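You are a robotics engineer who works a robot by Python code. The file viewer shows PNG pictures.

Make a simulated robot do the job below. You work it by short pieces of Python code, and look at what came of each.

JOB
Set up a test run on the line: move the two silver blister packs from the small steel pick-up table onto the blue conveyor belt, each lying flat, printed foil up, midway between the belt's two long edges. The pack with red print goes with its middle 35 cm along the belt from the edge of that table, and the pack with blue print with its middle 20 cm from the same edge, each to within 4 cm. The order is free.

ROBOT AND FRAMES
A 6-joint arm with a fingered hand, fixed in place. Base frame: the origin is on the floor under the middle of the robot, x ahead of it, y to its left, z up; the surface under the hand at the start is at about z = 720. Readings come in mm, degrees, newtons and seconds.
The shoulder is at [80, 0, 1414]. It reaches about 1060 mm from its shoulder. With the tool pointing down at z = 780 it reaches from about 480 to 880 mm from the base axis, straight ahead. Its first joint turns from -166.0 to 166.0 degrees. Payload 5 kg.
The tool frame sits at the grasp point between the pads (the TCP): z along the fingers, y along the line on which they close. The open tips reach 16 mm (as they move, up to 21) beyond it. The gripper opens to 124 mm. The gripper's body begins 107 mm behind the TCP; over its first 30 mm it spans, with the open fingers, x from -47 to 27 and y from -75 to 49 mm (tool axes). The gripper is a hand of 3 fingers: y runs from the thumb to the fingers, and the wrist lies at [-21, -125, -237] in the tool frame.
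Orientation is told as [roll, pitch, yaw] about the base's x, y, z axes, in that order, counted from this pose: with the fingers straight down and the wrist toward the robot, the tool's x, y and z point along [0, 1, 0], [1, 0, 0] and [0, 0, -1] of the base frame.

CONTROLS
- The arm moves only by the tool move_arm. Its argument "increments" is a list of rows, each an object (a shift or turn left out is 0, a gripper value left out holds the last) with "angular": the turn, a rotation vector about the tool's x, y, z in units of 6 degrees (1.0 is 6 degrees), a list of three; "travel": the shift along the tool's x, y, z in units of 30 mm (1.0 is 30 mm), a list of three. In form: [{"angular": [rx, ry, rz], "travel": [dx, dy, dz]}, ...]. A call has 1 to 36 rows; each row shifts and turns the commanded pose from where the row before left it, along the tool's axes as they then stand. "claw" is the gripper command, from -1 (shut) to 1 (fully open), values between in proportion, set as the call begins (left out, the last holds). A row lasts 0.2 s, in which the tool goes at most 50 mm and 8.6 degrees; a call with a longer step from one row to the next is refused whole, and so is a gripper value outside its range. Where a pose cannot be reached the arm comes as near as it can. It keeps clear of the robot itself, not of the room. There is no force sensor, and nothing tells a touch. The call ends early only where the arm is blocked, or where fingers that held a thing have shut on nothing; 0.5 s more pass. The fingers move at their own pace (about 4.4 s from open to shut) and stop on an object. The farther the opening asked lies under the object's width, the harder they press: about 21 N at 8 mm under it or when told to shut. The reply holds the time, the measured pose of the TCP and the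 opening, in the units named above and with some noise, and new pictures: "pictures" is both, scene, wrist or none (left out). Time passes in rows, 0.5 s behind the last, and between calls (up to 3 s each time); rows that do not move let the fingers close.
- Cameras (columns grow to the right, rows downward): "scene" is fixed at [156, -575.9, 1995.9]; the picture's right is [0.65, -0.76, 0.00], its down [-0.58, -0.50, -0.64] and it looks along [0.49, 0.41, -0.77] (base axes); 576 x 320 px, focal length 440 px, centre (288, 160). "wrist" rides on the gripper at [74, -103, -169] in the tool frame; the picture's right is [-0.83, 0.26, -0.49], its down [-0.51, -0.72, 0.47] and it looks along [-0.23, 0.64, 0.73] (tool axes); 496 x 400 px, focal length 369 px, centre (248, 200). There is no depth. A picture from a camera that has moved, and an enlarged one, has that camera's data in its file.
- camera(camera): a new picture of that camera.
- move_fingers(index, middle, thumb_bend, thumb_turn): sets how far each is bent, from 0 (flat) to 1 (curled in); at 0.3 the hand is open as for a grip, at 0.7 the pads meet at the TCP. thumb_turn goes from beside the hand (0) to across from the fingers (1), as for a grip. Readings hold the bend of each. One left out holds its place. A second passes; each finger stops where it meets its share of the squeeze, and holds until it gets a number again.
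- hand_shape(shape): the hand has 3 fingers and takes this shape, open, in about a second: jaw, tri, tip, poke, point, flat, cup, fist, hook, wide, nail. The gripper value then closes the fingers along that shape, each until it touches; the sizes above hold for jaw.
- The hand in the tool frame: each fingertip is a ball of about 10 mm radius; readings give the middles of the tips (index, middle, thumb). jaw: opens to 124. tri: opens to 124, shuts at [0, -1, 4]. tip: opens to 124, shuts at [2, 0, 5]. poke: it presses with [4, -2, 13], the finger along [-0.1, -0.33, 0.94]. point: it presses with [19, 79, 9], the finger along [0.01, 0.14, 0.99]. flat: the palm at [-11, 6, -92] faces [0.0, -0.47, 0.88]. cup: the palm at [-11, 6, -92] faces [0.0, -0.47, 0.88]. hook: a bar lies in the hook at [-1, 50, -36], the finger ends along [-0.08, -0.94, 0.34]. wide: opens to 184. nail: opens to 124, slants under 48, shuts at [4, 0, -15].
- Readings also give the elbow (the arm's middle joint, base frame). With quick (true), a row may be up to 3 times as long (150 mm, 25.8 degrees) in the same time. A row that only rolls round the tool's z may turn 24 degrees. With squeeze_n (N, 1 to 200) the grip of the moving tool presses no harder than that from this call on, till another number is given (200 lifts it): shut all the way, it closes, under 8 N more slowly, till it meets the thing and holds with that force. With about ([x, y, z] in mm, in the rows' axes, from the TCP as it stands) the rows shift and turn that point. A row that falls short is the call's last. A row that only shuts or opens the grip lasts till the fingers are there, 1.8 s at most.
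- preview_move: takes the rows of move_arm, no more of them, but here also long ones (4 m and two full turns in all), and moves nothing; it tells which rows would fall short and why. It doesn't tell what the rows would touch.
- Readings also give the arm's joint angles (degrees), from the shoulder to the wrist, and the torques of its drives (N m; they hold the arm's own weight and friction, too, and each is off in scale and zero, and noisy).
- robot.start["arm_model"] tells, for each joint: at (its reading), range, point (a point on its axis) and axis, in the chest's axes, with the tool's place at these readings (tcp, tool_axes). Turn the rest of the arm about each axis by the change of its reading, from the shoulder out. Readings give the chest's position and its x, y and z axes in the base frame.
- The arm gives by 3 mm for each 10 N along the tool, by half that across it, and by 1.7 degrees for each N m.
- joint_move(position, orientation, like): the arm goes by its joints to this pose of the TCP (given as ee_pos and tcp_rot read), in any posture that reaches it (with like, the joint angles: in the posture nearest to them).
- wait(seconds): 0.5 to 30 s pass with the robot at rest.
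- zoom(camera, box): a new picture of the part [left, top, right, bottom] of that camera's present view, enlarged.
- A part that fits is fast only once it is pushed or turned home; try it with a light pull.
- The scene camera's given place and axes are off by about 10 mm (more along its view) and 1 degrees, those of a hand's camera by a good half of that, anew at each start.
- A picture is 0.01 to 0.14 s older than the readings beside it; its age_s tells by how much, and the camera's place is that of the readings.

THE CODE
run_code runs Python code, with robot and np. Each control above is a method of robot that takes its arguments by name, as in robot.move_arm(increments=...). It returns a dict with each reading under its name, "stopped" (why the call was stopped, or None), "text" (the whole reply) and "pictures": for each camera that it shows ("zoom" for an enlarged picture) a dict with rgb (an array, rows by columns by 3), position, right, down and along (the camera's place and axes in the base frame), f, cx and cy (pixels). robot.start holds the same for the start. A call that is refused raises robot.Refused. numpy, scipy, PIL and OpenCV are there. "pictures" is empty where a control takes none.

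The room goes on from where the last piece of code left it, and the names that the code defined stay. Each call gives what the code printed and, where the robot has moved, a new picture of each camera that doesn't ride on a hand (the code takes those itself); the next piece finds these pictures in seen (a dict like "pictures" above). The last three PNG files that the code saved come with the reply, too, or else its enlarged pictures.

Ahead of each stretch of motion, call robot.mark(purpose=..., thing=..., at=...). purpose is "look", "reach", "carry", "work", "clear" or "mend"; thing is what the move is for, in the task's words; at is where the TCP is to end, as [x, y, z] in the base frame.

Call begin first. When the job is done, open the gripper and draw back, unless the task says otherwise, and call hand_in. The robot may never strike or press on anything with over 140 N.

Request:
begin()

```text
The code runs in /workdir/runs/start0.
t: 0.0
ee_pos: [664.3, 335.4, 1177.8]
tcp_rot: [0.0, 0.1, 0.0]
grip_width: 123.9
shape: jaw
bend: [0.3, 0.3, 0.3, 0.97]
fingertips: [[8.7, 71.5, 3.9], [-15.5, 72.0, 5.0], [0.3, -71.7, 2.0]]
joint angles: [-34.3, 43.0, 0.0, 101.7, -21.4, -111.4, 20.5]
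joint torques: [1.9, 29.37, 0.17, 6.62, -0.35, 1.55, -0.16]
elbow: [336.1, 176.7, 1135.1]
chest position: [0.1, 0.8, 1413.5]
chest axes: [[1.0, 0.0, 0.0], [0.0, 1.0, 0.0], [0.0, 0.0, 1.0]]
at 0 s; pictures: scene
```

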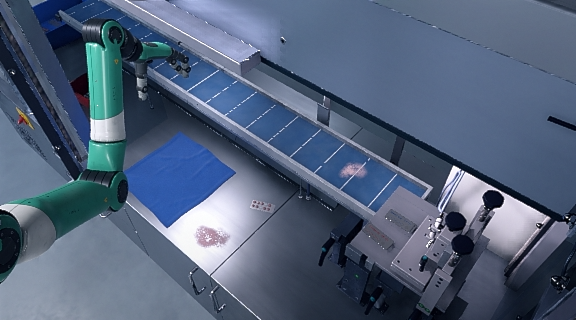

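```python
print(robot.start.keys())
print(robot.start['text'])
print(robot.start['arm_model'])
for k,v in robot.start['pictures'].items():
    print(k,{a:b for a,b in v.items() if a!='rgb'})
from PIL import Image
z=robot.zoom(camera='scene',box=[340,180,460,280])
print(z['text']); 
p=z['pictures']['zoom']; print({a:b for a,b in p.items() if a!='rgb'},p['rgb'].shape)
Image.fromarray(p['rgb']).save('z1.png')
z2=robot.zoom(camera='scene',box=[200,80,480,300])
Image.fromarray(z2['pictures']['zoom']['rgb']).save('z2.png')
w=robot.camera(camera='wrist')
Image.fromarray(w['pictures']['wrist']['rgb']).save('w.png')
```

```text
dict_keys(['stopped', 'text', 't', 'ee_pos', 'tcp_rot', 'grip_width', 'shape', 'bend', 'fingertips', 'joint angles', 'joint torques', 'elbow', 'chest position', 'chest axes', 'pictures', 'arm_model'])
t: 0.0
ee_pos: [664.3, 335.4, 1177.8]
tcp_rot: [0.0, 0.1, 0.0]
grip_width: 123.9
shape: jaw
bend: [0.3, 0.3, 0.3, 0.97]
fingertips: [[8.7, 71.5, 3.9], [-15.5, 72.0, 5.0], [0.3, -71.7, 2.0]]
joint angles: [-34.3, 43.0, 0.0, 101.7, -21.4, -111.4, 20.5]
joint torques: [1.9, 29.37, 0.17, 6.62, -0.35, 1.55, -0.16]
elbow: [336.1, 176.7, 1135.1]
chest position: [0.1, 0.8, 1413.5]
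chest axes: [[1.0, 0.0, 0.0], [0.0, 1.0, 0.0], [0.0, 0.0, 1.0]]
{'at': [-34.32, 43.01, 0.0, 101.73, -21.38, -111.42, 20.46], 'range': [[-164.0, 164.0], [-66.0, 124.0], [0.0, 0.0], [2.0, 147.0], [-164.0, 164.0], [-115.0, 55.0], [-172.0, 172.0]], 'point': [[80.0, -0.1, 106.9], [80.0, -0.1, 0.2], [150.1, 47.8, -90.8], [337.7, 175.9, -276.2], [420.5, 232.5, -202.9], [539.8, 313.9, 1.4], [582.0, 313.9, -54.5]], 'axis': [[0.0, 0.0, -1.0], [0.5639, -0.8259, 0.0], [0.0, 0.0, 0.0], [0.5639, -0.8259, 0.0], [0.4767, 0.3254, 0.8166], [0.2791, -0.9369, 0.2104], [0.6019, 0.0, -0.7986]], 'slides': [False, False, False, False, False, False, False], 'tcp': [664.7, 335.2, -236.0], 'tool_axes': [[0.0001, 1.0, 0.0], [1.0, -0.0001, 0.0001], [0.0001, 0.0, -1.0]]}
scene {'position': array([ 156. , -575.9, 1995.9]), 'right': array([ 0.6465, -0.763 ,  0.    ]), 'down': array([-0.5849, -0.4956, -0.642 ]), 'along': array([ 0.4898,  0.415 , -0.7667]), 'f': 439.6, 'cx': 288.0, 'cy': 160.0, 'age_s': 0.08}
wrist {'position': array([ 562.5,  408.6, 1345.7]), 'right': array([ 0.2613, -0.8298,  0.4931]), 'down': array([-0.7205, -0.5076, -0.4725]), 'along': array([ 0.6424, -0.2318, -0.7305]), 'f': 368.9, 'cx': 248.0, 'cy': 200.0, 'age_s': 0.029}
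3.20 times; it has an f, cx and cy of its own
{'position': array([ 156. , -575.9, 1995.9]), 'right': array([ 0.6465, -0.763 ,  0.    ]), 'down': array([-0.5849, -0.4956, -0.642 ]), 'along': array([ 0.4898,  0.415 , -0.7667]), 'f': 1406.7, 'cx': -70.4, 'cy': -64.0, 'age_s': 0.08} (320, 576, 3)
at 0 s; pictures: z1.png, z2.png, w.png
```

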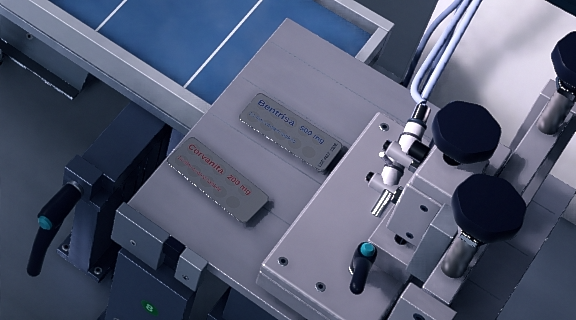

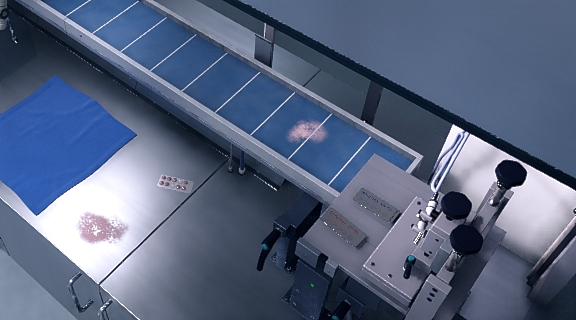

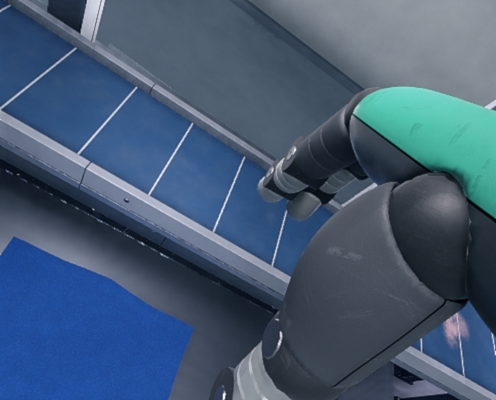

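```python
def zm(cam,box,name=None,scale=1):
    z=robot.zoom(camera=cam,box=box); p=z['pictures']['zoom']
    if name:
        im=Image.fromarray(p['rgb'])
        if scale!=1: im=im.resize((int(im.width*scale),int(im.height*scale)),Image.BICUBIC)
        im.save(name)
    return p
S0=robot.start['pictures']['scene']; W0=robot.start['pictures']['wrist']
pA=zm('scene',[345,200,441,253.33],'a.png',2)
print({a:b for a,b in pA.items() if a!='rgb'})
Image.fromarray(S0['rgb']).resize((1728,960),Image.BICUBIC).save('b.png')
Image.fromarray(W0['rgb']).resize((1488,1200),Image.BICUBIC).save('c.png')
```

```text
{'position': array([ 156. , -575.9, 1995.9]), 'right': array([ 0.6465, -0.763 ,  0.    ]), 'down': array([-0.5849, -0.4956, -0.642 ]), 'along': array([ 0.4898,  0.415 , -0.7667]), 'f': 2637.6, 'cx': -342.0, 'cy': -239.9, 'age_s': 0.08}
at 0 s; pictures: a.png, b.png, c.png
```

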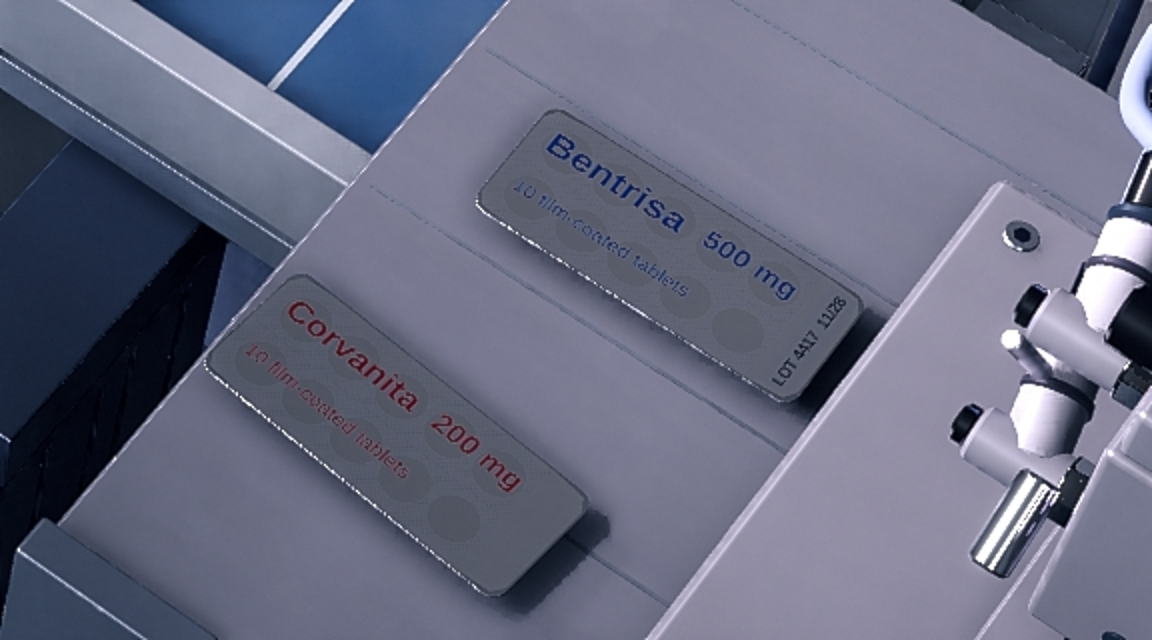

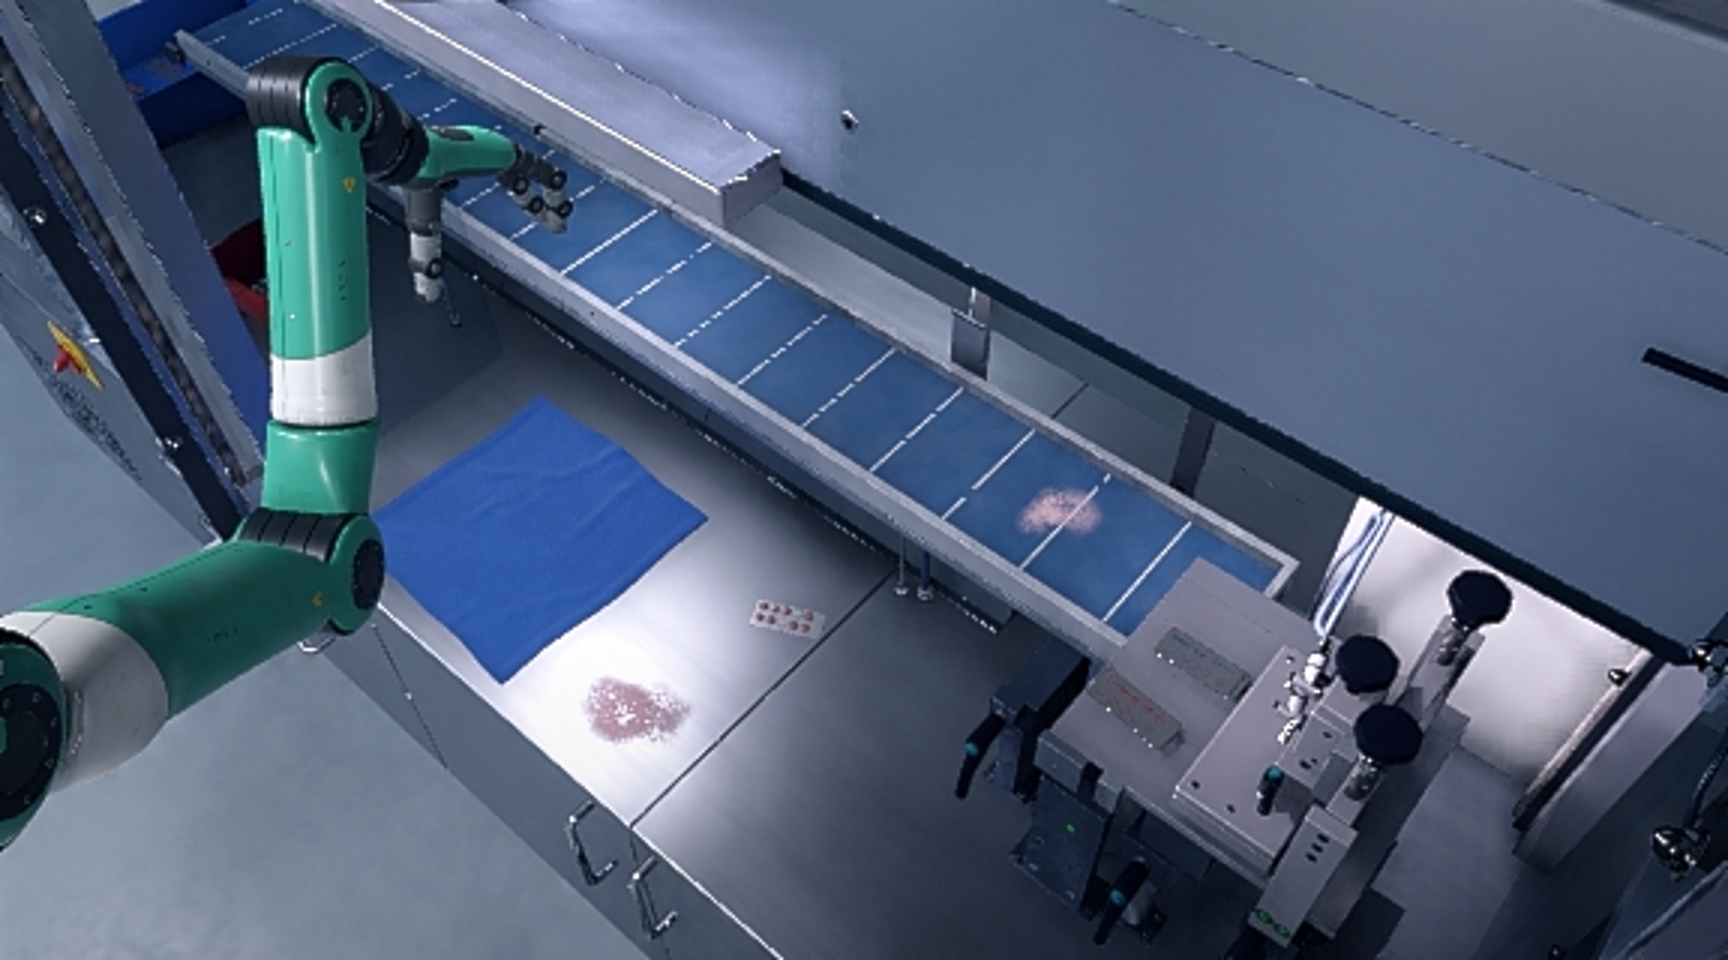

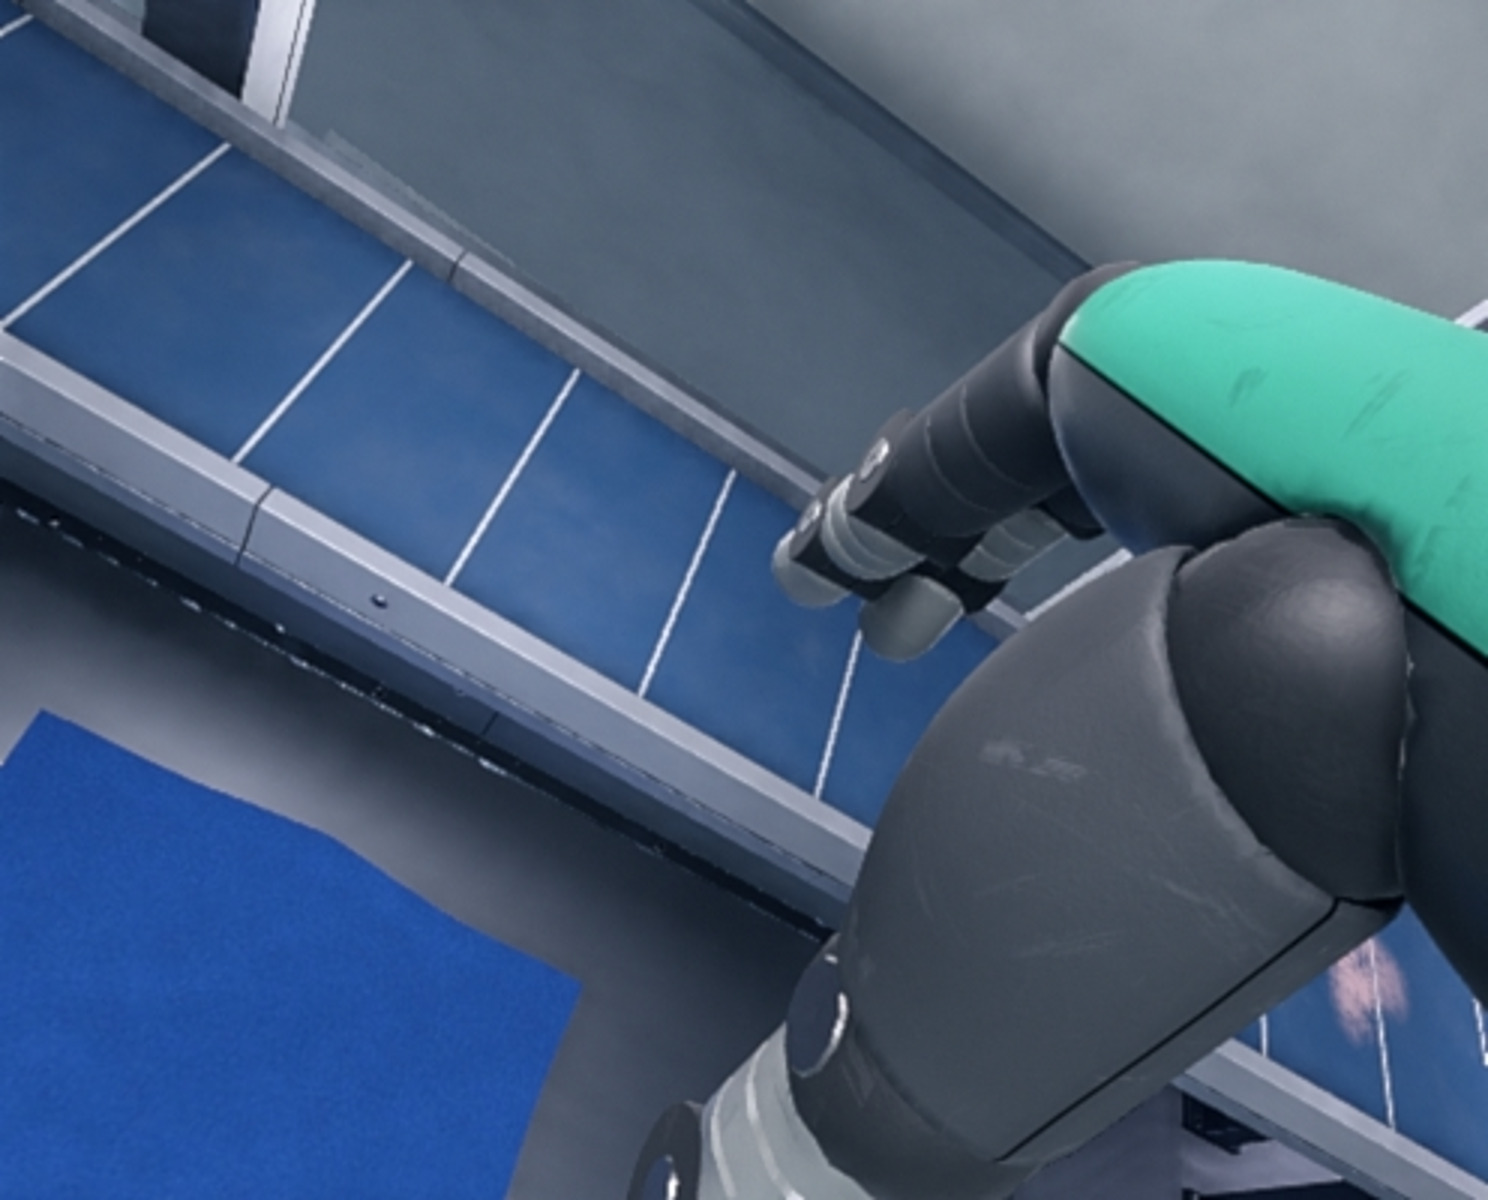

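```python
def ray(p,u,v):
    d=np.array(p['along'])+np.array(p['right'])*(u-p['cx'])/p['f']+np.array(p['down'])*(v-p['cy'])/p['f']
    return np.array(p['position'],float),d/np.linalg.norm(d)
def tri(*rs):
    A=np.zeros((3,3));b=np.zeros(3)
    for o,d in rs:
        M=np.eye(3)-np.outer(d,d);A+=M;b+=M@o
    x=np.linalg.solve(A,b)
    return x,[np.linalg.norm(np.cross(x-o,d)) for o,d in rs]
def onz(p,u,v,z):
    o,d=ray(p,u,v);return o+d*(z-o[2])/d[2]
def proj(p,X):
    r=np.array(X,float)-p['position'];a=r@p['along']
    return np.array([p['cx']+p['f']*(r@p['right'])/a,p['cy']+p['f']*(r@p['down'])/a])
np.set_printoptions(precision=1,suppress=True)
for n,w,s in [('c1',(42,711),(541,396)),('c2',(582,986),(707,518)),('screw',(379,600),(592,314)),('stainline',(1391,1128),(1023,567)),('l-1',(1265,1055),(945,517))]:
    print(n,tri(ray(W0,w[0]/3,w[1]/3),ray(S0,s[0]/3,s[1]/3)))
wf=[(229,145),(411,262),(578,371),(734,471)]
wn=[(3,325),(236,461),(447,583),(641,694),(818,797)]
sf=[(600,185),(657,211),(711,243),(768,277),(828,314),(894,350),(962,389),(1033,431),(1110,476),(1190,523)]
sn=[(512,238),(562,273),(618,307),(676,345),(738,384),(803,426),(871,470),(945,517),(1023,567),(1105,620)]
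for a,b in ((wf,sf),(wn,sn)):
  for w in a:
    best=sorted([(tri(ray(W0,w[0]/3,w[1]/3),ray(S0,s[0]/3,s[1]/3)),s) for s in b],key=lambda t:t[0][1][0])[:2]
    print(w,best)
zm('scene',[150,50,300,150],'a.png',2);zm('scene',[290,110,450,230],'b.png',2);zm('scene',[360,160,520,320],'c.png',2)
```

```text
c1 (array([806.2, 551.2, 704. ]), [np.float64(5.571009242829755), np.float64(5.571009242829409)])
c2 (array([794.6, 222. , 720.8]), [np.float64(4.001413487435576), np.float64(4.001413487435779)])
screw (array([835.8, 429.1, 909.3]), [np.float64(1.299924212147177), np.float64(1.2999242121473313)])
stainline (array([ 849.3, -193.7,  928.6]), [np.float64(3.9776145380904224), np.float64(3.977614538090162)])
l-1 (array([849.8, -94.8, 928.1]), [np.float64(3.668875132743732), np.float64(3.6688751327438247)])
(229, 145) [((array([1017.1,  610.6,  912.2]), [np.float64(5.674351617609592), np.float64(5.674351617610052)]), (600, 185)), ((array([1158.7,  672.9,  765. ]), [np.float64(16.799917891106475), np.float64(16.799917891106578)]), (657, 211))]
(411, 262) [((array([1023.8,  510.2,  911.4]), [np.float64(1.5040494593512497), np.float64(1.5040494593511655)]), (657, 211)), ((array([ 924.1,  488.7, 1013.6]), [np.float64(5.101944173644453), np.float64(5.101944173644334)]), (600, 185))]
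(578, 371) [((array([1018.8,  407.1,  916.1]), [np.float64(0.7033162135809259), np.float64(0.7033162135808444)]), (711, 243)), ((array([ 937.9,  408.9, 1004. ]), [np.float64(8.10610113295434), np.float64(8.106101132954096)]), (657, 211))]
(734, 471) [((array([1014.8,  305.3,  920.2]), [np.float64(0.5690761113312678), np.float64(0.56907611133124)]), (768, 277)), ((array([941.8, 324.5, 999.7]), [np.float64(7.502554317977383), np.float64(7.502554317977565)]), (711, 243))]
(3, 325) [((array([991.7, 708.3, 716. ]), [np.float64(1.9950845011022418), np.float64(1.9950845011027118)]), (562, 273)), ((array([871.4, 622.4, 898.8]), [np.float64(2.0965163861896867), np.float64(2.0965163861897778)]), (512, 238))]
(236, 461) [((array([959.8, 546.5, 764.8]), [np.float64(0.48690450345300357), np.float64(0.486904503453277)]), (618, 307)), ((array([861.8, 512.2, 909.6]), [np.float64(1.2111163329173442), np.float64(1.2111163329171646)]), (562, 273))]
(447, 583) [((array([1039.7,  407.5,  645. ]), [np.float64(0.5109842119763348), np.float64(0.5109842119764544)]), (738, 384)), ((array([938.8, 407.8, 795.2]), [np.float64(0.7601310161423501), np.float64(0.760131016142018)]), (676, 345))]
(641, 694) [((array([1006.3,  251. ,  694.9]), [np.float64(0.07384775580388286), np.float64(0.07384775580361366)]), (803, 426)), ((array([924.2, 280.7, 818. ]), [np.float64(1.472614748767128), np.float64(1.472614748767437)]), (738, 384))]
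(818, 797) [((array([1065. ,   51.5,  606.3]), [np.float64(0.32274580297246347), np.float64(0.32274580297216293)]), (945, 517)), ((array([980.8, 111.9, 732. ]), [np.float64(0.7252739345109913), np.float64(0.7252739345113729)]), (871, 470))]
at 0 s; pictures: a.png, b.png, c.png
```

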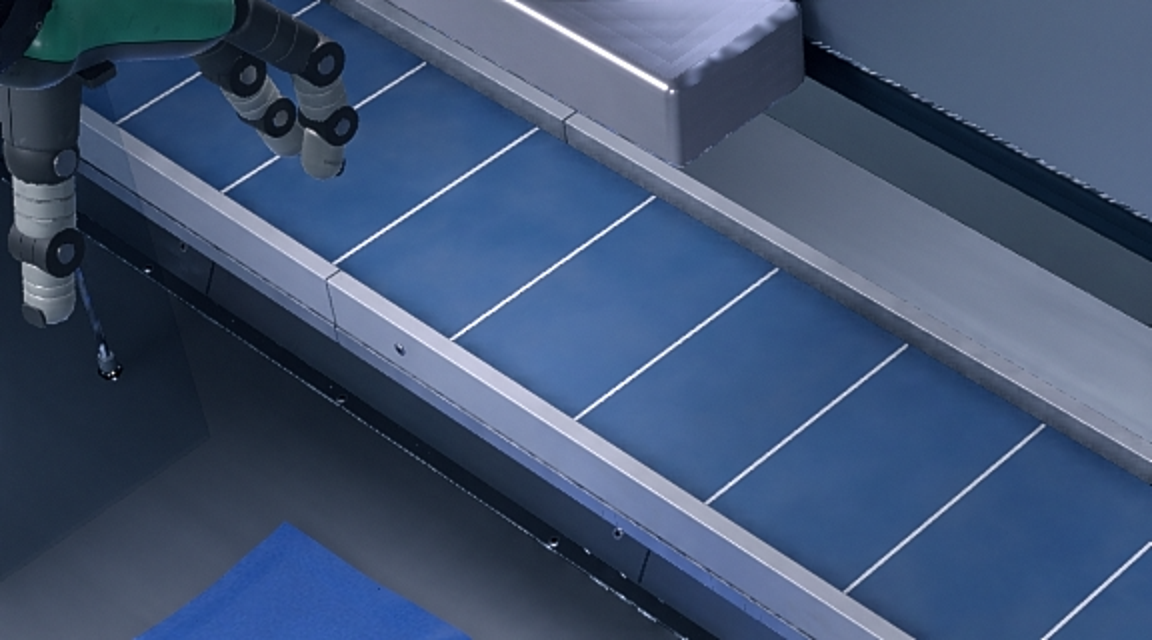

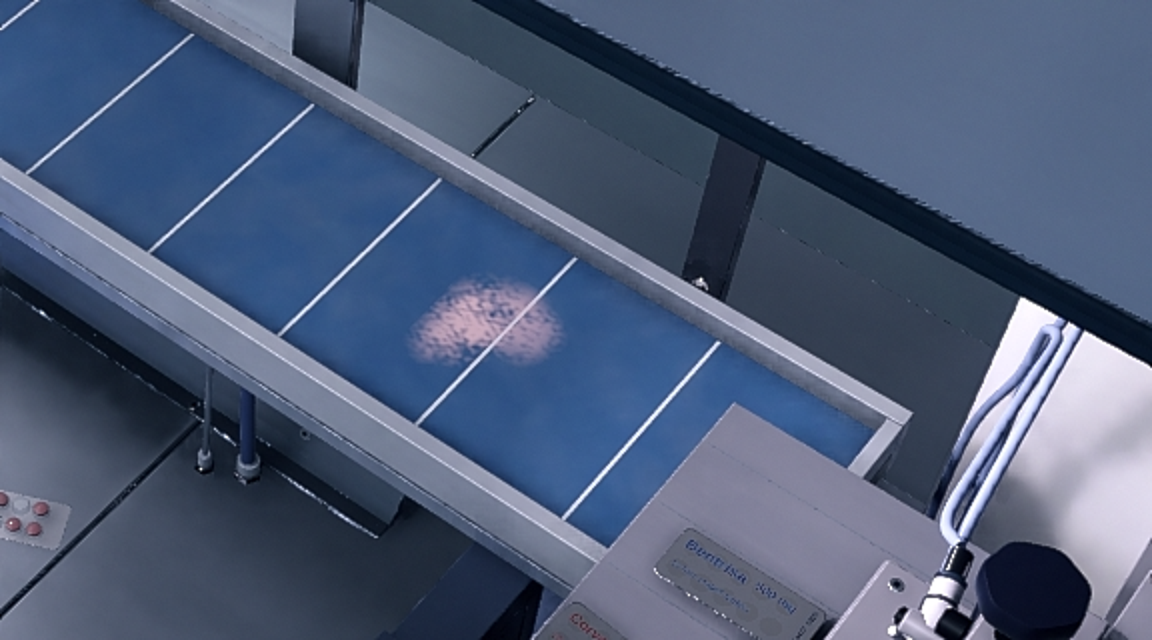

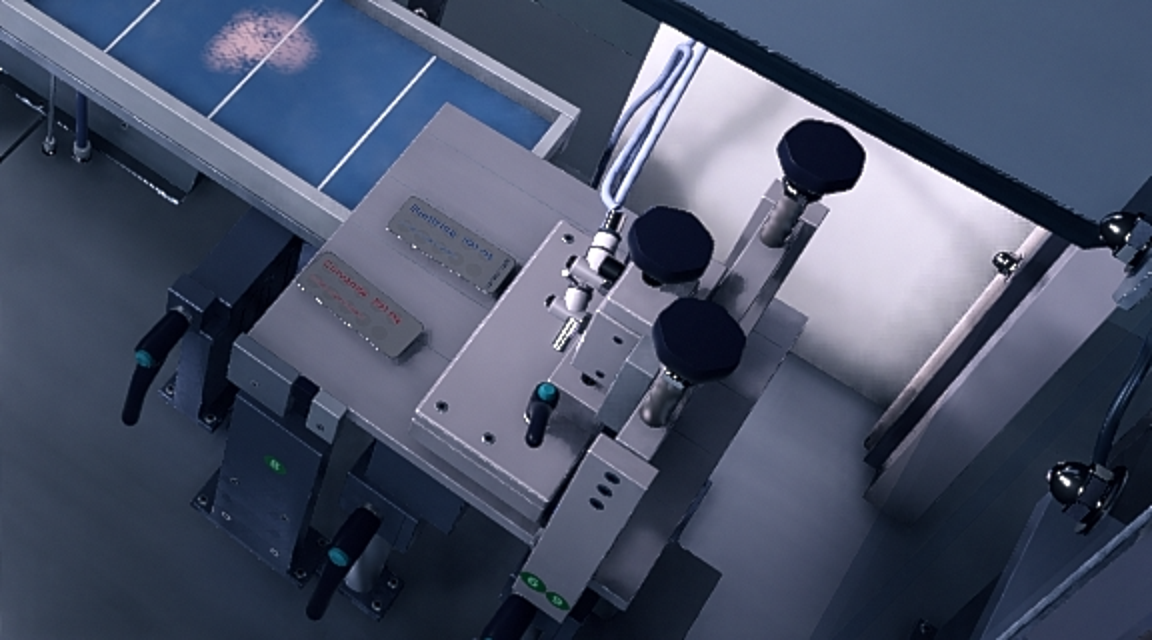

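```python
red=[(297,268),(596,499),(497,603),(198,363)]
blu=[(551,104),(871,297),(791,408),(469,204)]
for z in (940,960,980,1000,1020):
    for n,c in (('red',red),('blu',blu)):
        P=np.array([onz(pA,u/2,v/2,z) for u,v in c])
        print(z,n,P.mean(0),[round(float(np.linalg.norm(P[i]-P[(i+1)%4])),1) for i in range(4)],np.degrees(np.arctan2(*(P[0]-P[1]+P[3]-P[2])[[1,0]])))
    print('  edge',onz(pA,507/2,0,z-6),onz(pA,60/2,522/2,z-6))
# lines along y
def plane(p,a,b):
    o,d1=ray(p,*a);_,d2=ray(p,*b);n=np.cross(d1,d2);n/=np.linalg.norm(n);return n,n@o
n1,c1=plane(S0,(780/3,178/3),(1660/3,655/3)); n2,c2=plane(W0,(700/3,0),(1060/3,280/3))
for y in (0,400):
    print(np.linalg.solve(np.array([n1,n2,[0,1,0]]),[c1,c2,y]))
for z in (1100,1200,1300,1400,1500,1600):
    print(z,onz(S0,724/3,222/3,z),onz(S0,780/3,190/3,z))
zm('scene',[0,0,200,200],'a.png',2);zm('scene',[100,0,320,110],'b.png',2);zm('scene',[420,100,576,320],'c.png',2)
```

```text
940 red [ 782.9 -367.3  940. ] [85.7, 37.0, 85.9, 36.3] 84.79290143855516
940 blu [ 864.9 -390.   940. ] [85.2, 38.0, 85.8, 36.7] 90.93213059829499
  edge [ 905.8 -321.5  934. ] [ 717.5 -321.   934. ]
960 red [ 771.1 -371.2  960. ] [84.0, 36.3, 84.3, 35.6] 84.79290143855519
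960 blu [ 851.5 -393.5  960. ] [83.6, 37.2, 84.2, 36.0] 90.932130598295
  edge [ 891.6 -326.3  954. ] [ 707.  -325.8  954. ]
980 red [ 759.2 -375.2  980. ] [82.4, 35.6, 82.7, 34.9] 84.79290143855519
980 blu [ 838. -397.  980.] [82.0, 36.5, 82.6, 35.3] 90.93213059829496
  edge [ 877.5 -331.1  974. ] [ 696.4 -330.6  974. ]
1000 red [ 747.3 -379.1 1000. ] [80.8, 34.9, 81.0, 34.2] 84.79290143855518
1000 blu [ 824.6 -400.5 1000. ] [80.4, 35.8, 81.0, 34.6] 90.93213059829498
  edge [ 863.4 -335.9  994. ] [ 685.8 -335.4  994. ]
1020 red [ 735.4 -383.1 1020. ] [79.2, 34.2, 79.4, 33.6] 84.79290143855518
1020 blu [ 811.2 -404.1 1020. ] [78.8, 35.1, 79.3, 33.9] 90.93213059829489
  edge [ 849.3 -340.7 1014. ] [ 675.2 -340.2 1014. ]
[ 950.     0.  1151.7]
[ 937.9  400.  1163.8]
1100 [ 904.5  252.7 1100. ] [ 982.7  244.2 1100. ]
1200 [ 820.9  160.2 1200. ] [ 890.5  152.6 1200. ]
1300 [ 737.4   67.7 1300. ] [ 798.2   61.1 1300. ]
1400 [ 653.8  -24.8 1400. ] [ 705.9  -30.4 1400. ]
1500 [ 570.3 -117.2 1500. ] [ 613.6 -122.  1500. ]
1600 [ 486.7 -209.7 1600. ] [ 521.3 -213.5 1600. ]
at 0 s; pictures: a.png, b.png, c.png
```

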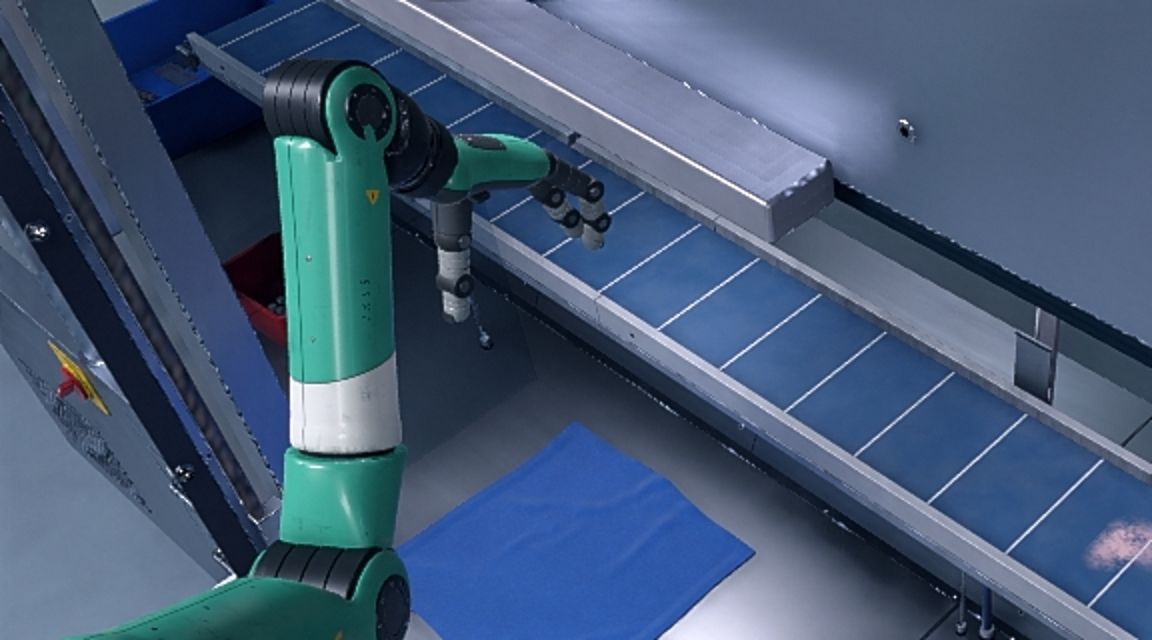

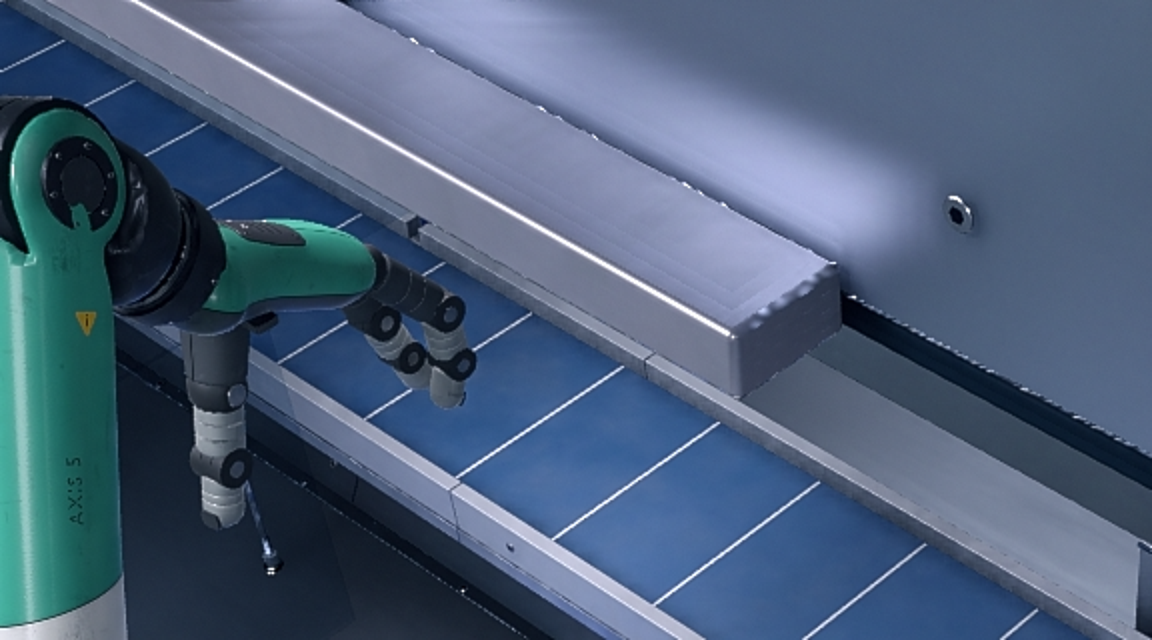

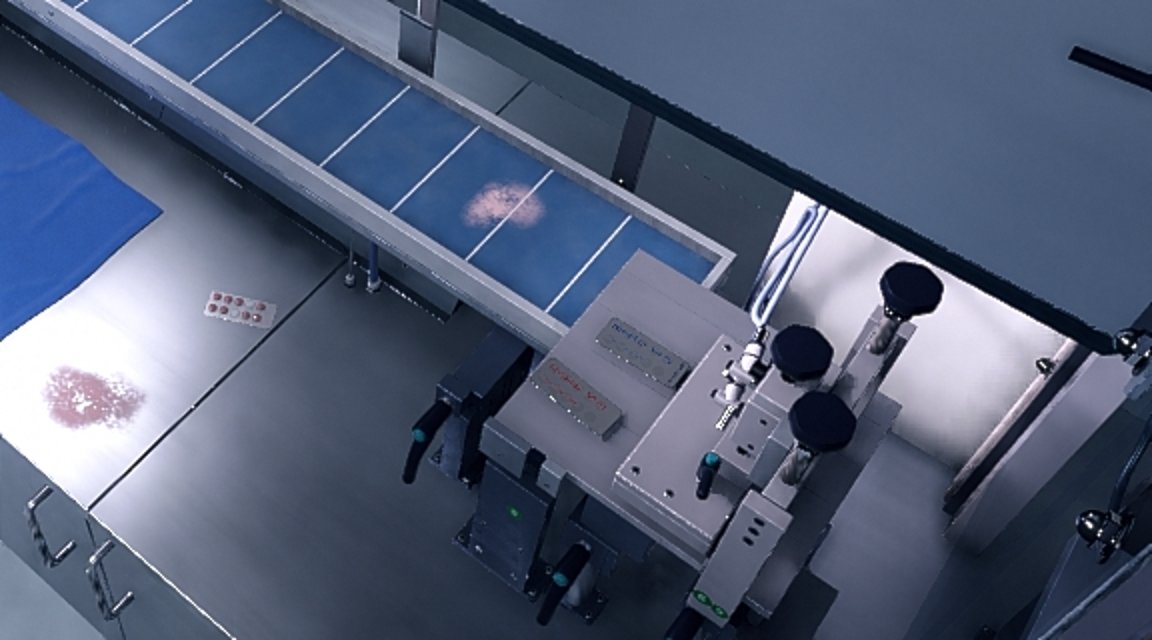

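```python
from scipy.spatial.transform import Rotation as Rot, Slerp
R0=np.array([[0,1,0],[1,0,0],[0,0,-1.]]).T
def Rof(rpy): return Rot.from_euler('xyz',rpy,degrees=True).as_matrix()@R0
last=robot.start
def rows_from(poses,p0,Ra):
    rows=[];p=np.array(p0,float);R=Ra
    for q,Q in poses:
        rows.append({'travel':[float(a) for a in R.T@(q-p)/30],'angular':[float(a) for a in Rot.from_matrix(R.T@Q).as_rotvec(degrees=True)/6]})
        p,R=q,Q
    return rows
def path(p0,Ra,ctrl,Rb,vmax=42,nmin=2):
    # Bezier through control points, eased by arc length
    C=np.array([p0]+list(ctrl),float);t=np.linspace(0,1,400)
    from math import comb
    n=len(C)-1
    P=sum(comb(n,i)*((1-t)**(n-i)*t**i)[:,None]*C[i] for i in range(n+1))
    s=np.r_[0,np.cumsum(np.linalg.norm(np.diff(P,axis=0),axis=1))];L=s[-1]
    N=max(nmin,int(np.ceil(L*1.34/vmax)))
    tt=(np.arange(N)+.5)/N; v=np.minimum(1,np.minimum(tt,1-tt)/.25); u=np.cumsum(v)/v.sum()
    sl=Slerp([0,1],Rot.from_matrix([Ra,Rb]))
    return [(np.array([np.interp(a*L,s,P[:,k]) for k in range(3)]),sl(min(a,1)).as_matrix()) for a in u]
cp=np.array([664.6,335.3,1177.7]);cR=Rof([0,0,0])
ps=path(cp,cR,[[752,-372,1115]],Rof([0,0,-5]));print(len(ps))
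print(robot.preview_move(increments=rows_from(ps,cp,cR))['text'])
for tgt,yaw in (([760,-375,975],-5),([838,-397,975],0),([852,-394,955],0),([930,-130,920],0),([930,20,920],0),([940,-130,915],-15)):
    print(tgt,robot.preview_move(increments=rows_from([(np.array(tgt,float),Rof([0,0,yaw]))],cp,cR))['text'])
```

```text
23
every row is in reach
fingertips at the last pose, as now bent (base frame): [[823.0, -369.0, 1111.0], [822.0, -394.0, 1110.0], [680.0, -366.0, 1113.0]]
[760, -375, 975] every row is in reach
fingertips at the last pose, as now bent (base frame): [[832.0, -372.0, 971.0], [830.0, -397.0, 970.0], [688.0, -369.0, 973.0]]
[838, -397, 975] every row is in reach
fingertips at the last pose, as now bent (base frame): [[909.0, -388.0, 971.0], [910.0, -413.0, 970.0], [766.0, -397.0, 973.0]]
[852, -394, 955] would fall short: row 1 (row 1: the arm is stretched; short by 17.0 mm and 0.0 degrees; no clear posture reaches the last pose from here; it does with the tool turned by [-21.0, -21.0, 0.0] degrees about the base axes)
fingertips at the last pose, as now bent (base frame): [[923.0, -385.0, 951.0], [924.0, -410.0, 950.0], [780.0, -394.0, 953.0]]
[930, -130, 920] every row is in reach
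fingertips at the last pose, as now bent (base frame): [[1001.0, -121.0, 916.0], [1002.0, -146.0, 915.0], [858.0, -130.0, 918.0]]
[930, 20, 920] every row is in reach
fingertips at the last pose, as now bent (base frame): [[1001.0, 29.0, 916.0], [1002.0, 4.0, 915.0], [858.0, 20.0, 918.0]]
[940, -130, 915] every row is in reach
fingertips at the last pose, as now bent (base frame): [[1011.0, -140.0, 911.0], [1005.0, -164.0, 910.0], [871.0, -111.0, 913.0]]
at 0 s; pictures: scene
```

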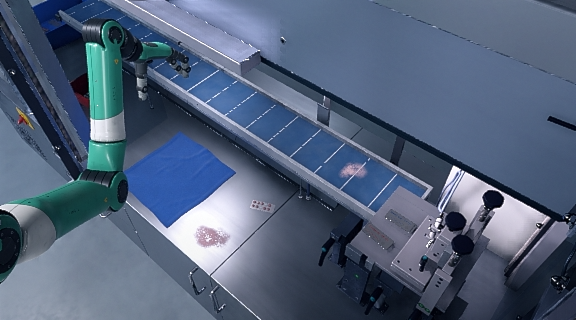

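```python
hist=[]
def go(ctrl,rpy,claw=None,vmax=42,nmin=2,extra=0,**kw):
    global cp,cR,last
    Rb=Rof(rpy);ps=path(cp,cR,ctrl,Rb,vmax,nmin)
    rows=rows_from(ps,cp,cR)+[{'travel':[0,0,0]}]*extra
    a=dict(increments=rows,pictures='both',**kw)
    if claw is not None:a['claw']=claw
    r=robot.move_arm(**a);last=r;hist.append(r)
    cp,cR=ps[-1]
    print(r['text'],'\nstopped',r['stopped'])
    return r
def sv(p,name,s=2):
    im=Image.fromarray(p['rgb']);im.resize((int(im.width*s),int(im.height*s)),Image.BICUBIC).save(name)
robot.mark(purpose='reach',thing='blister pack with red print',at=[759,-375,985])
r=robot.hand_shape(shape='nail');print(r['text'])
r=go([[752,-372,1115]],[0,0,-5],claw=-1+2*47/124)
W1=robot.camera(camera='wrist')['pictures']['wrist'];sv(W1,'a.png',3)
Z1=zm('scene',[330,150,470,270],'b.png',2)
```

```text
t: 0.9
ee_pos: [664.3, 335.4, 1177.9]
tcp_rot: [0.0, 0.1, 0.0]
grip_width: 119.0
shape: nail
bend: [0.32, 0.9, 0.3, 0.97]
fingertips: [[1.6, 66.8, 4.2], [-12.9, -4.6, -51.1], [0.3, -71.7, 2.0]]
joint angles: [-34.3, 43.0, 0.0, 101.7, -21.4, -111.4, 20.5]
joint torques: [2.19, 29.25, -0.51, 6.03, -0.29, 1.47, -0.18]
elbow: [336.1, 176.7, 1135.1]
chest position: [0.1, 0.8, 1413.5]
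chest axes: [[1.0, 0.0, 0.0], [0.0, 1.0, 0.0], [0.0, 0.0, 1.0]]
t: 5.8
ee_pos: [751.9, -372.3, 1114.7]
tcp_rot: [0.1, 0.1, -5.0]
grip_width: 47.0
shape: nail
bend: [0.64, 0.93, 0.45, 1.0]
fingertips: [[3.2, 34.6, -14.0], [-12.8, -4.0, -57.5], [2.6, -33.9, -16.1]]
joint angles: [35.0, 49.7, 0.0, 75.1, 17.6, -91.7, -24.2]
joint torques: [2.23, 33.21, 0.13, 8.01, 0.6, 1.33, -0.22]
elbow: [361.3, -196.8, 1177.1]
joints allow a turn about the tool's z of: [120.0, -50.0]
chest position: [0.2, 0.6, 1413.5]
chest axes: [[1.0, 0.0, 0.0], [0.0, 1.0, 0.0001], [0.0, -0.0001, 1.0]] 
stopped None
at 6 s; pictures: scene, a.png, b.png
```

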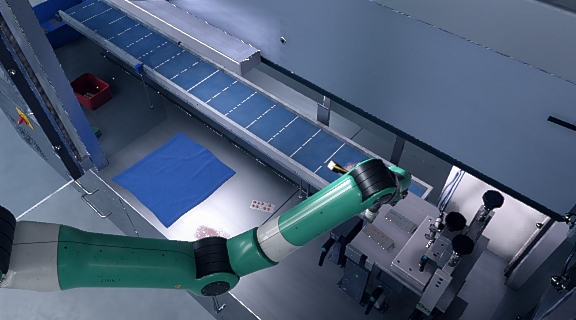

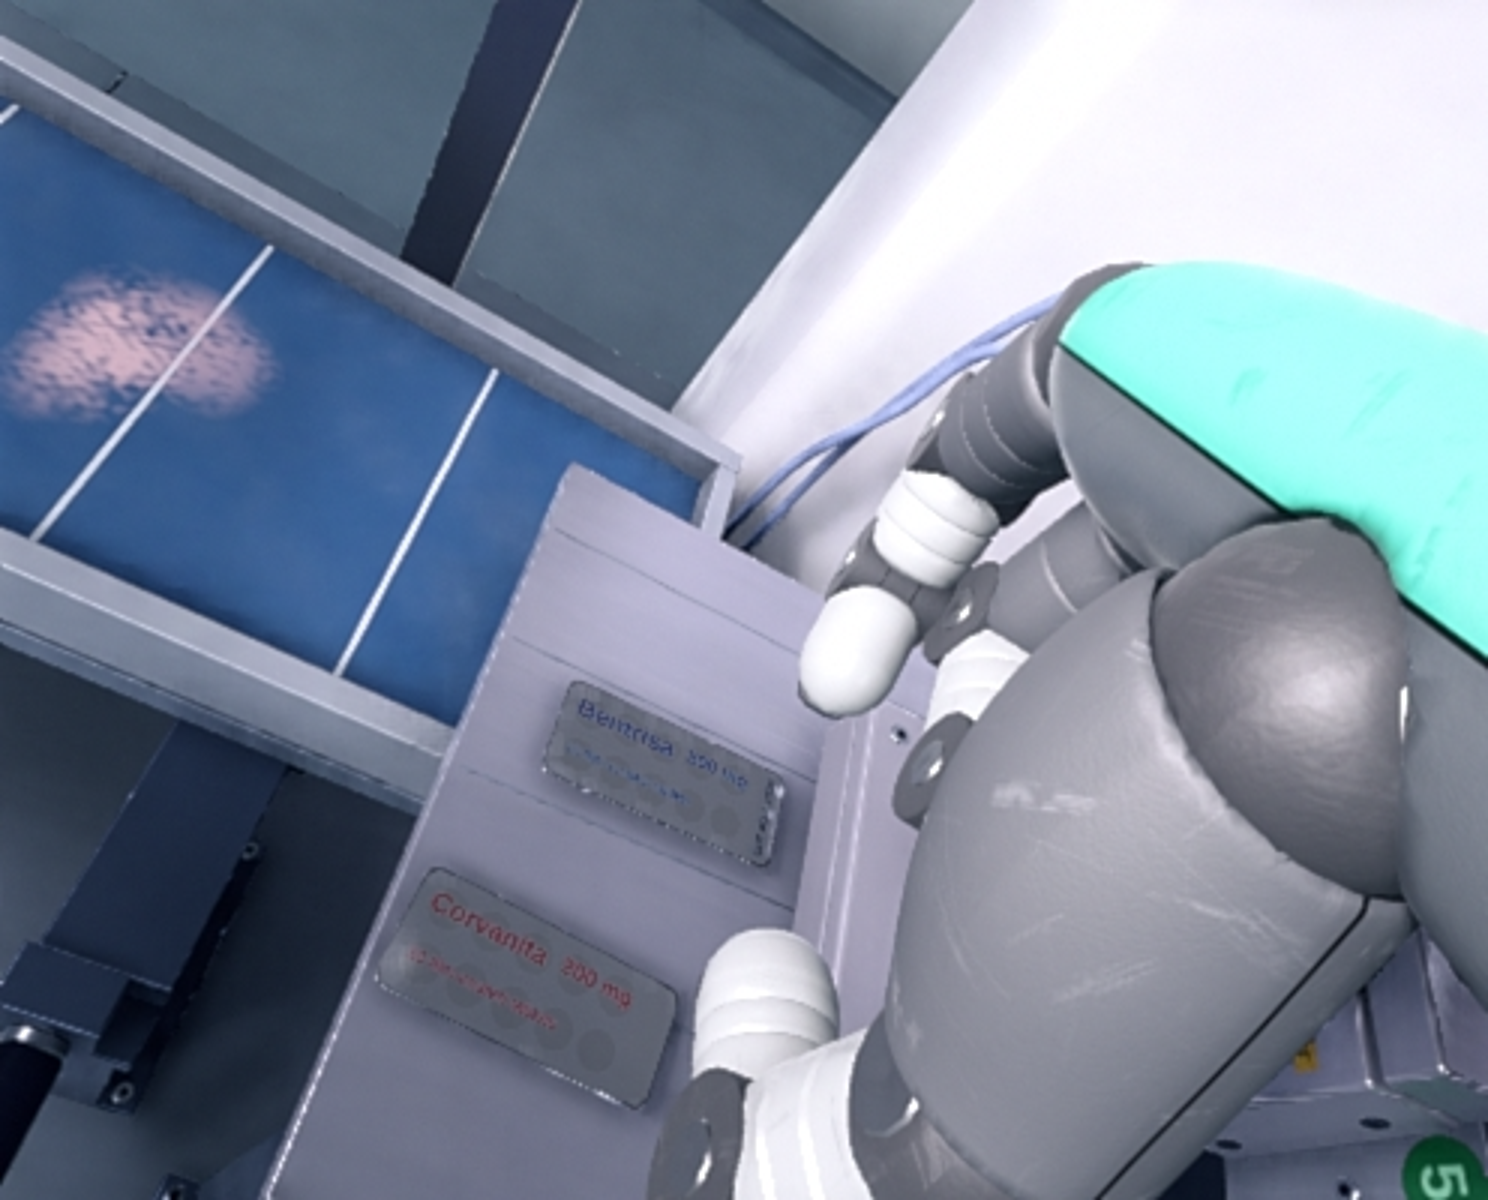

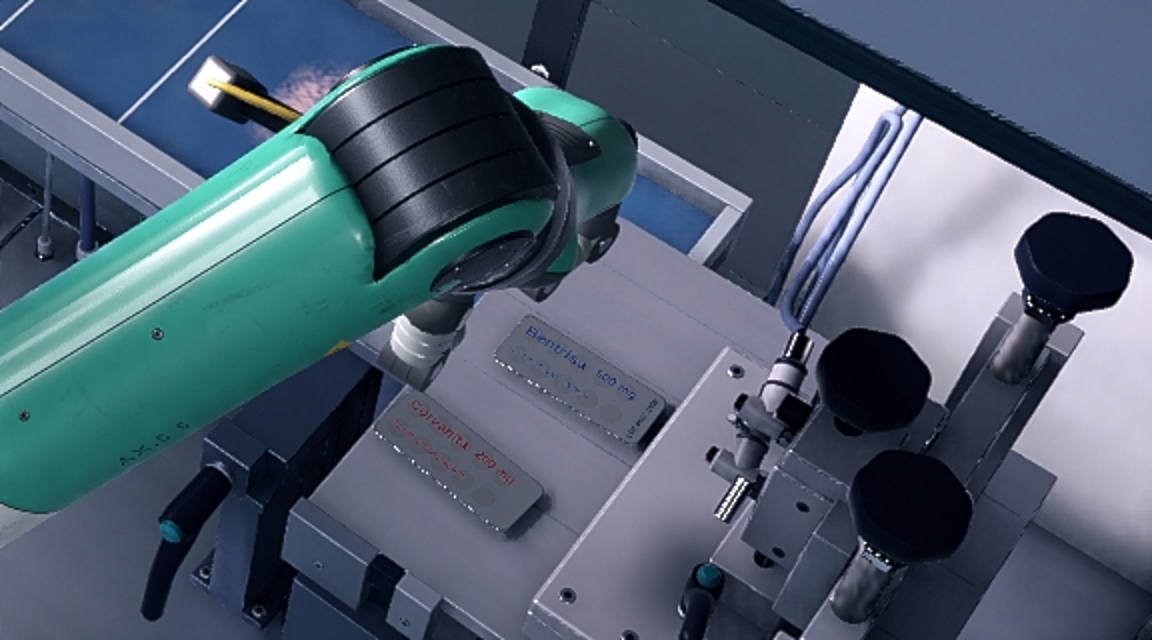

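```python
W1r=zm('wrist',[115,275,239,375],'a.png',2.5)
W1b=zm('wrist',[160,205,284,305],'b.png',2.5)
W1f=zm('wrist',[225,170,349,270],'c.png',2.5)
for p in (W1,W1r,W1b,W1f):print({a:b for a,b in p.items() if a!='rgb'},p['rgb'].shape)
```

```text
{'position': array([ 655.4, -290.9, 1284.1]), 'right': array([ 0.2, -0.9,  0.5]), 'down': array([-0.8, -0.4, -0.5]), 'along': array([ 0.6, -0.3, -0.7]), 'f': 368.9, 'cx': 248.0, 'cy': 200.0, 'age_s': 0.036} (400, 496, 3)
{'position': array([ 655.4, -290.9, 1284.1]), 'right': array([ 0.2, -0.9,  0.5]), 'down': array([-0.8, -0.4, -0.5]), 'along': array([ 0.6, -0.3, -0.7]), 'f': 1475.8, 'cx': 532.0, 'cy': -300.0, 'age_s': 0.036} (400, 496, 3)
{'position': array([ 655.4, -290.9, 1284.1]), 'right': array([ 0.2, -0.9,  0.5]), 'down': array([-0.8, -0.4, -0.5]), 'along': array([ 0.6, -0.3, -0.7]), 'f': 1475.8, 'cx': 352.0, 'cy': -20.0, 'age_s': 0.036} (400, 496, 3)
{'position': array([ 655.4, -290.9, 1284.1]), 'right': array([ 0.2, -0.9,  0.5]), 'down': array([-0.8, -0.4, -0.5]), 'along': array([ 0.6, -0.3, -0.7]), 'f': 1475.8, 'cx': 92.0, 'cy': 120.0, 'age_s': 0.036} (400, 496, 3)
at 6 s; pictures: a.png, b.png, c.png
```

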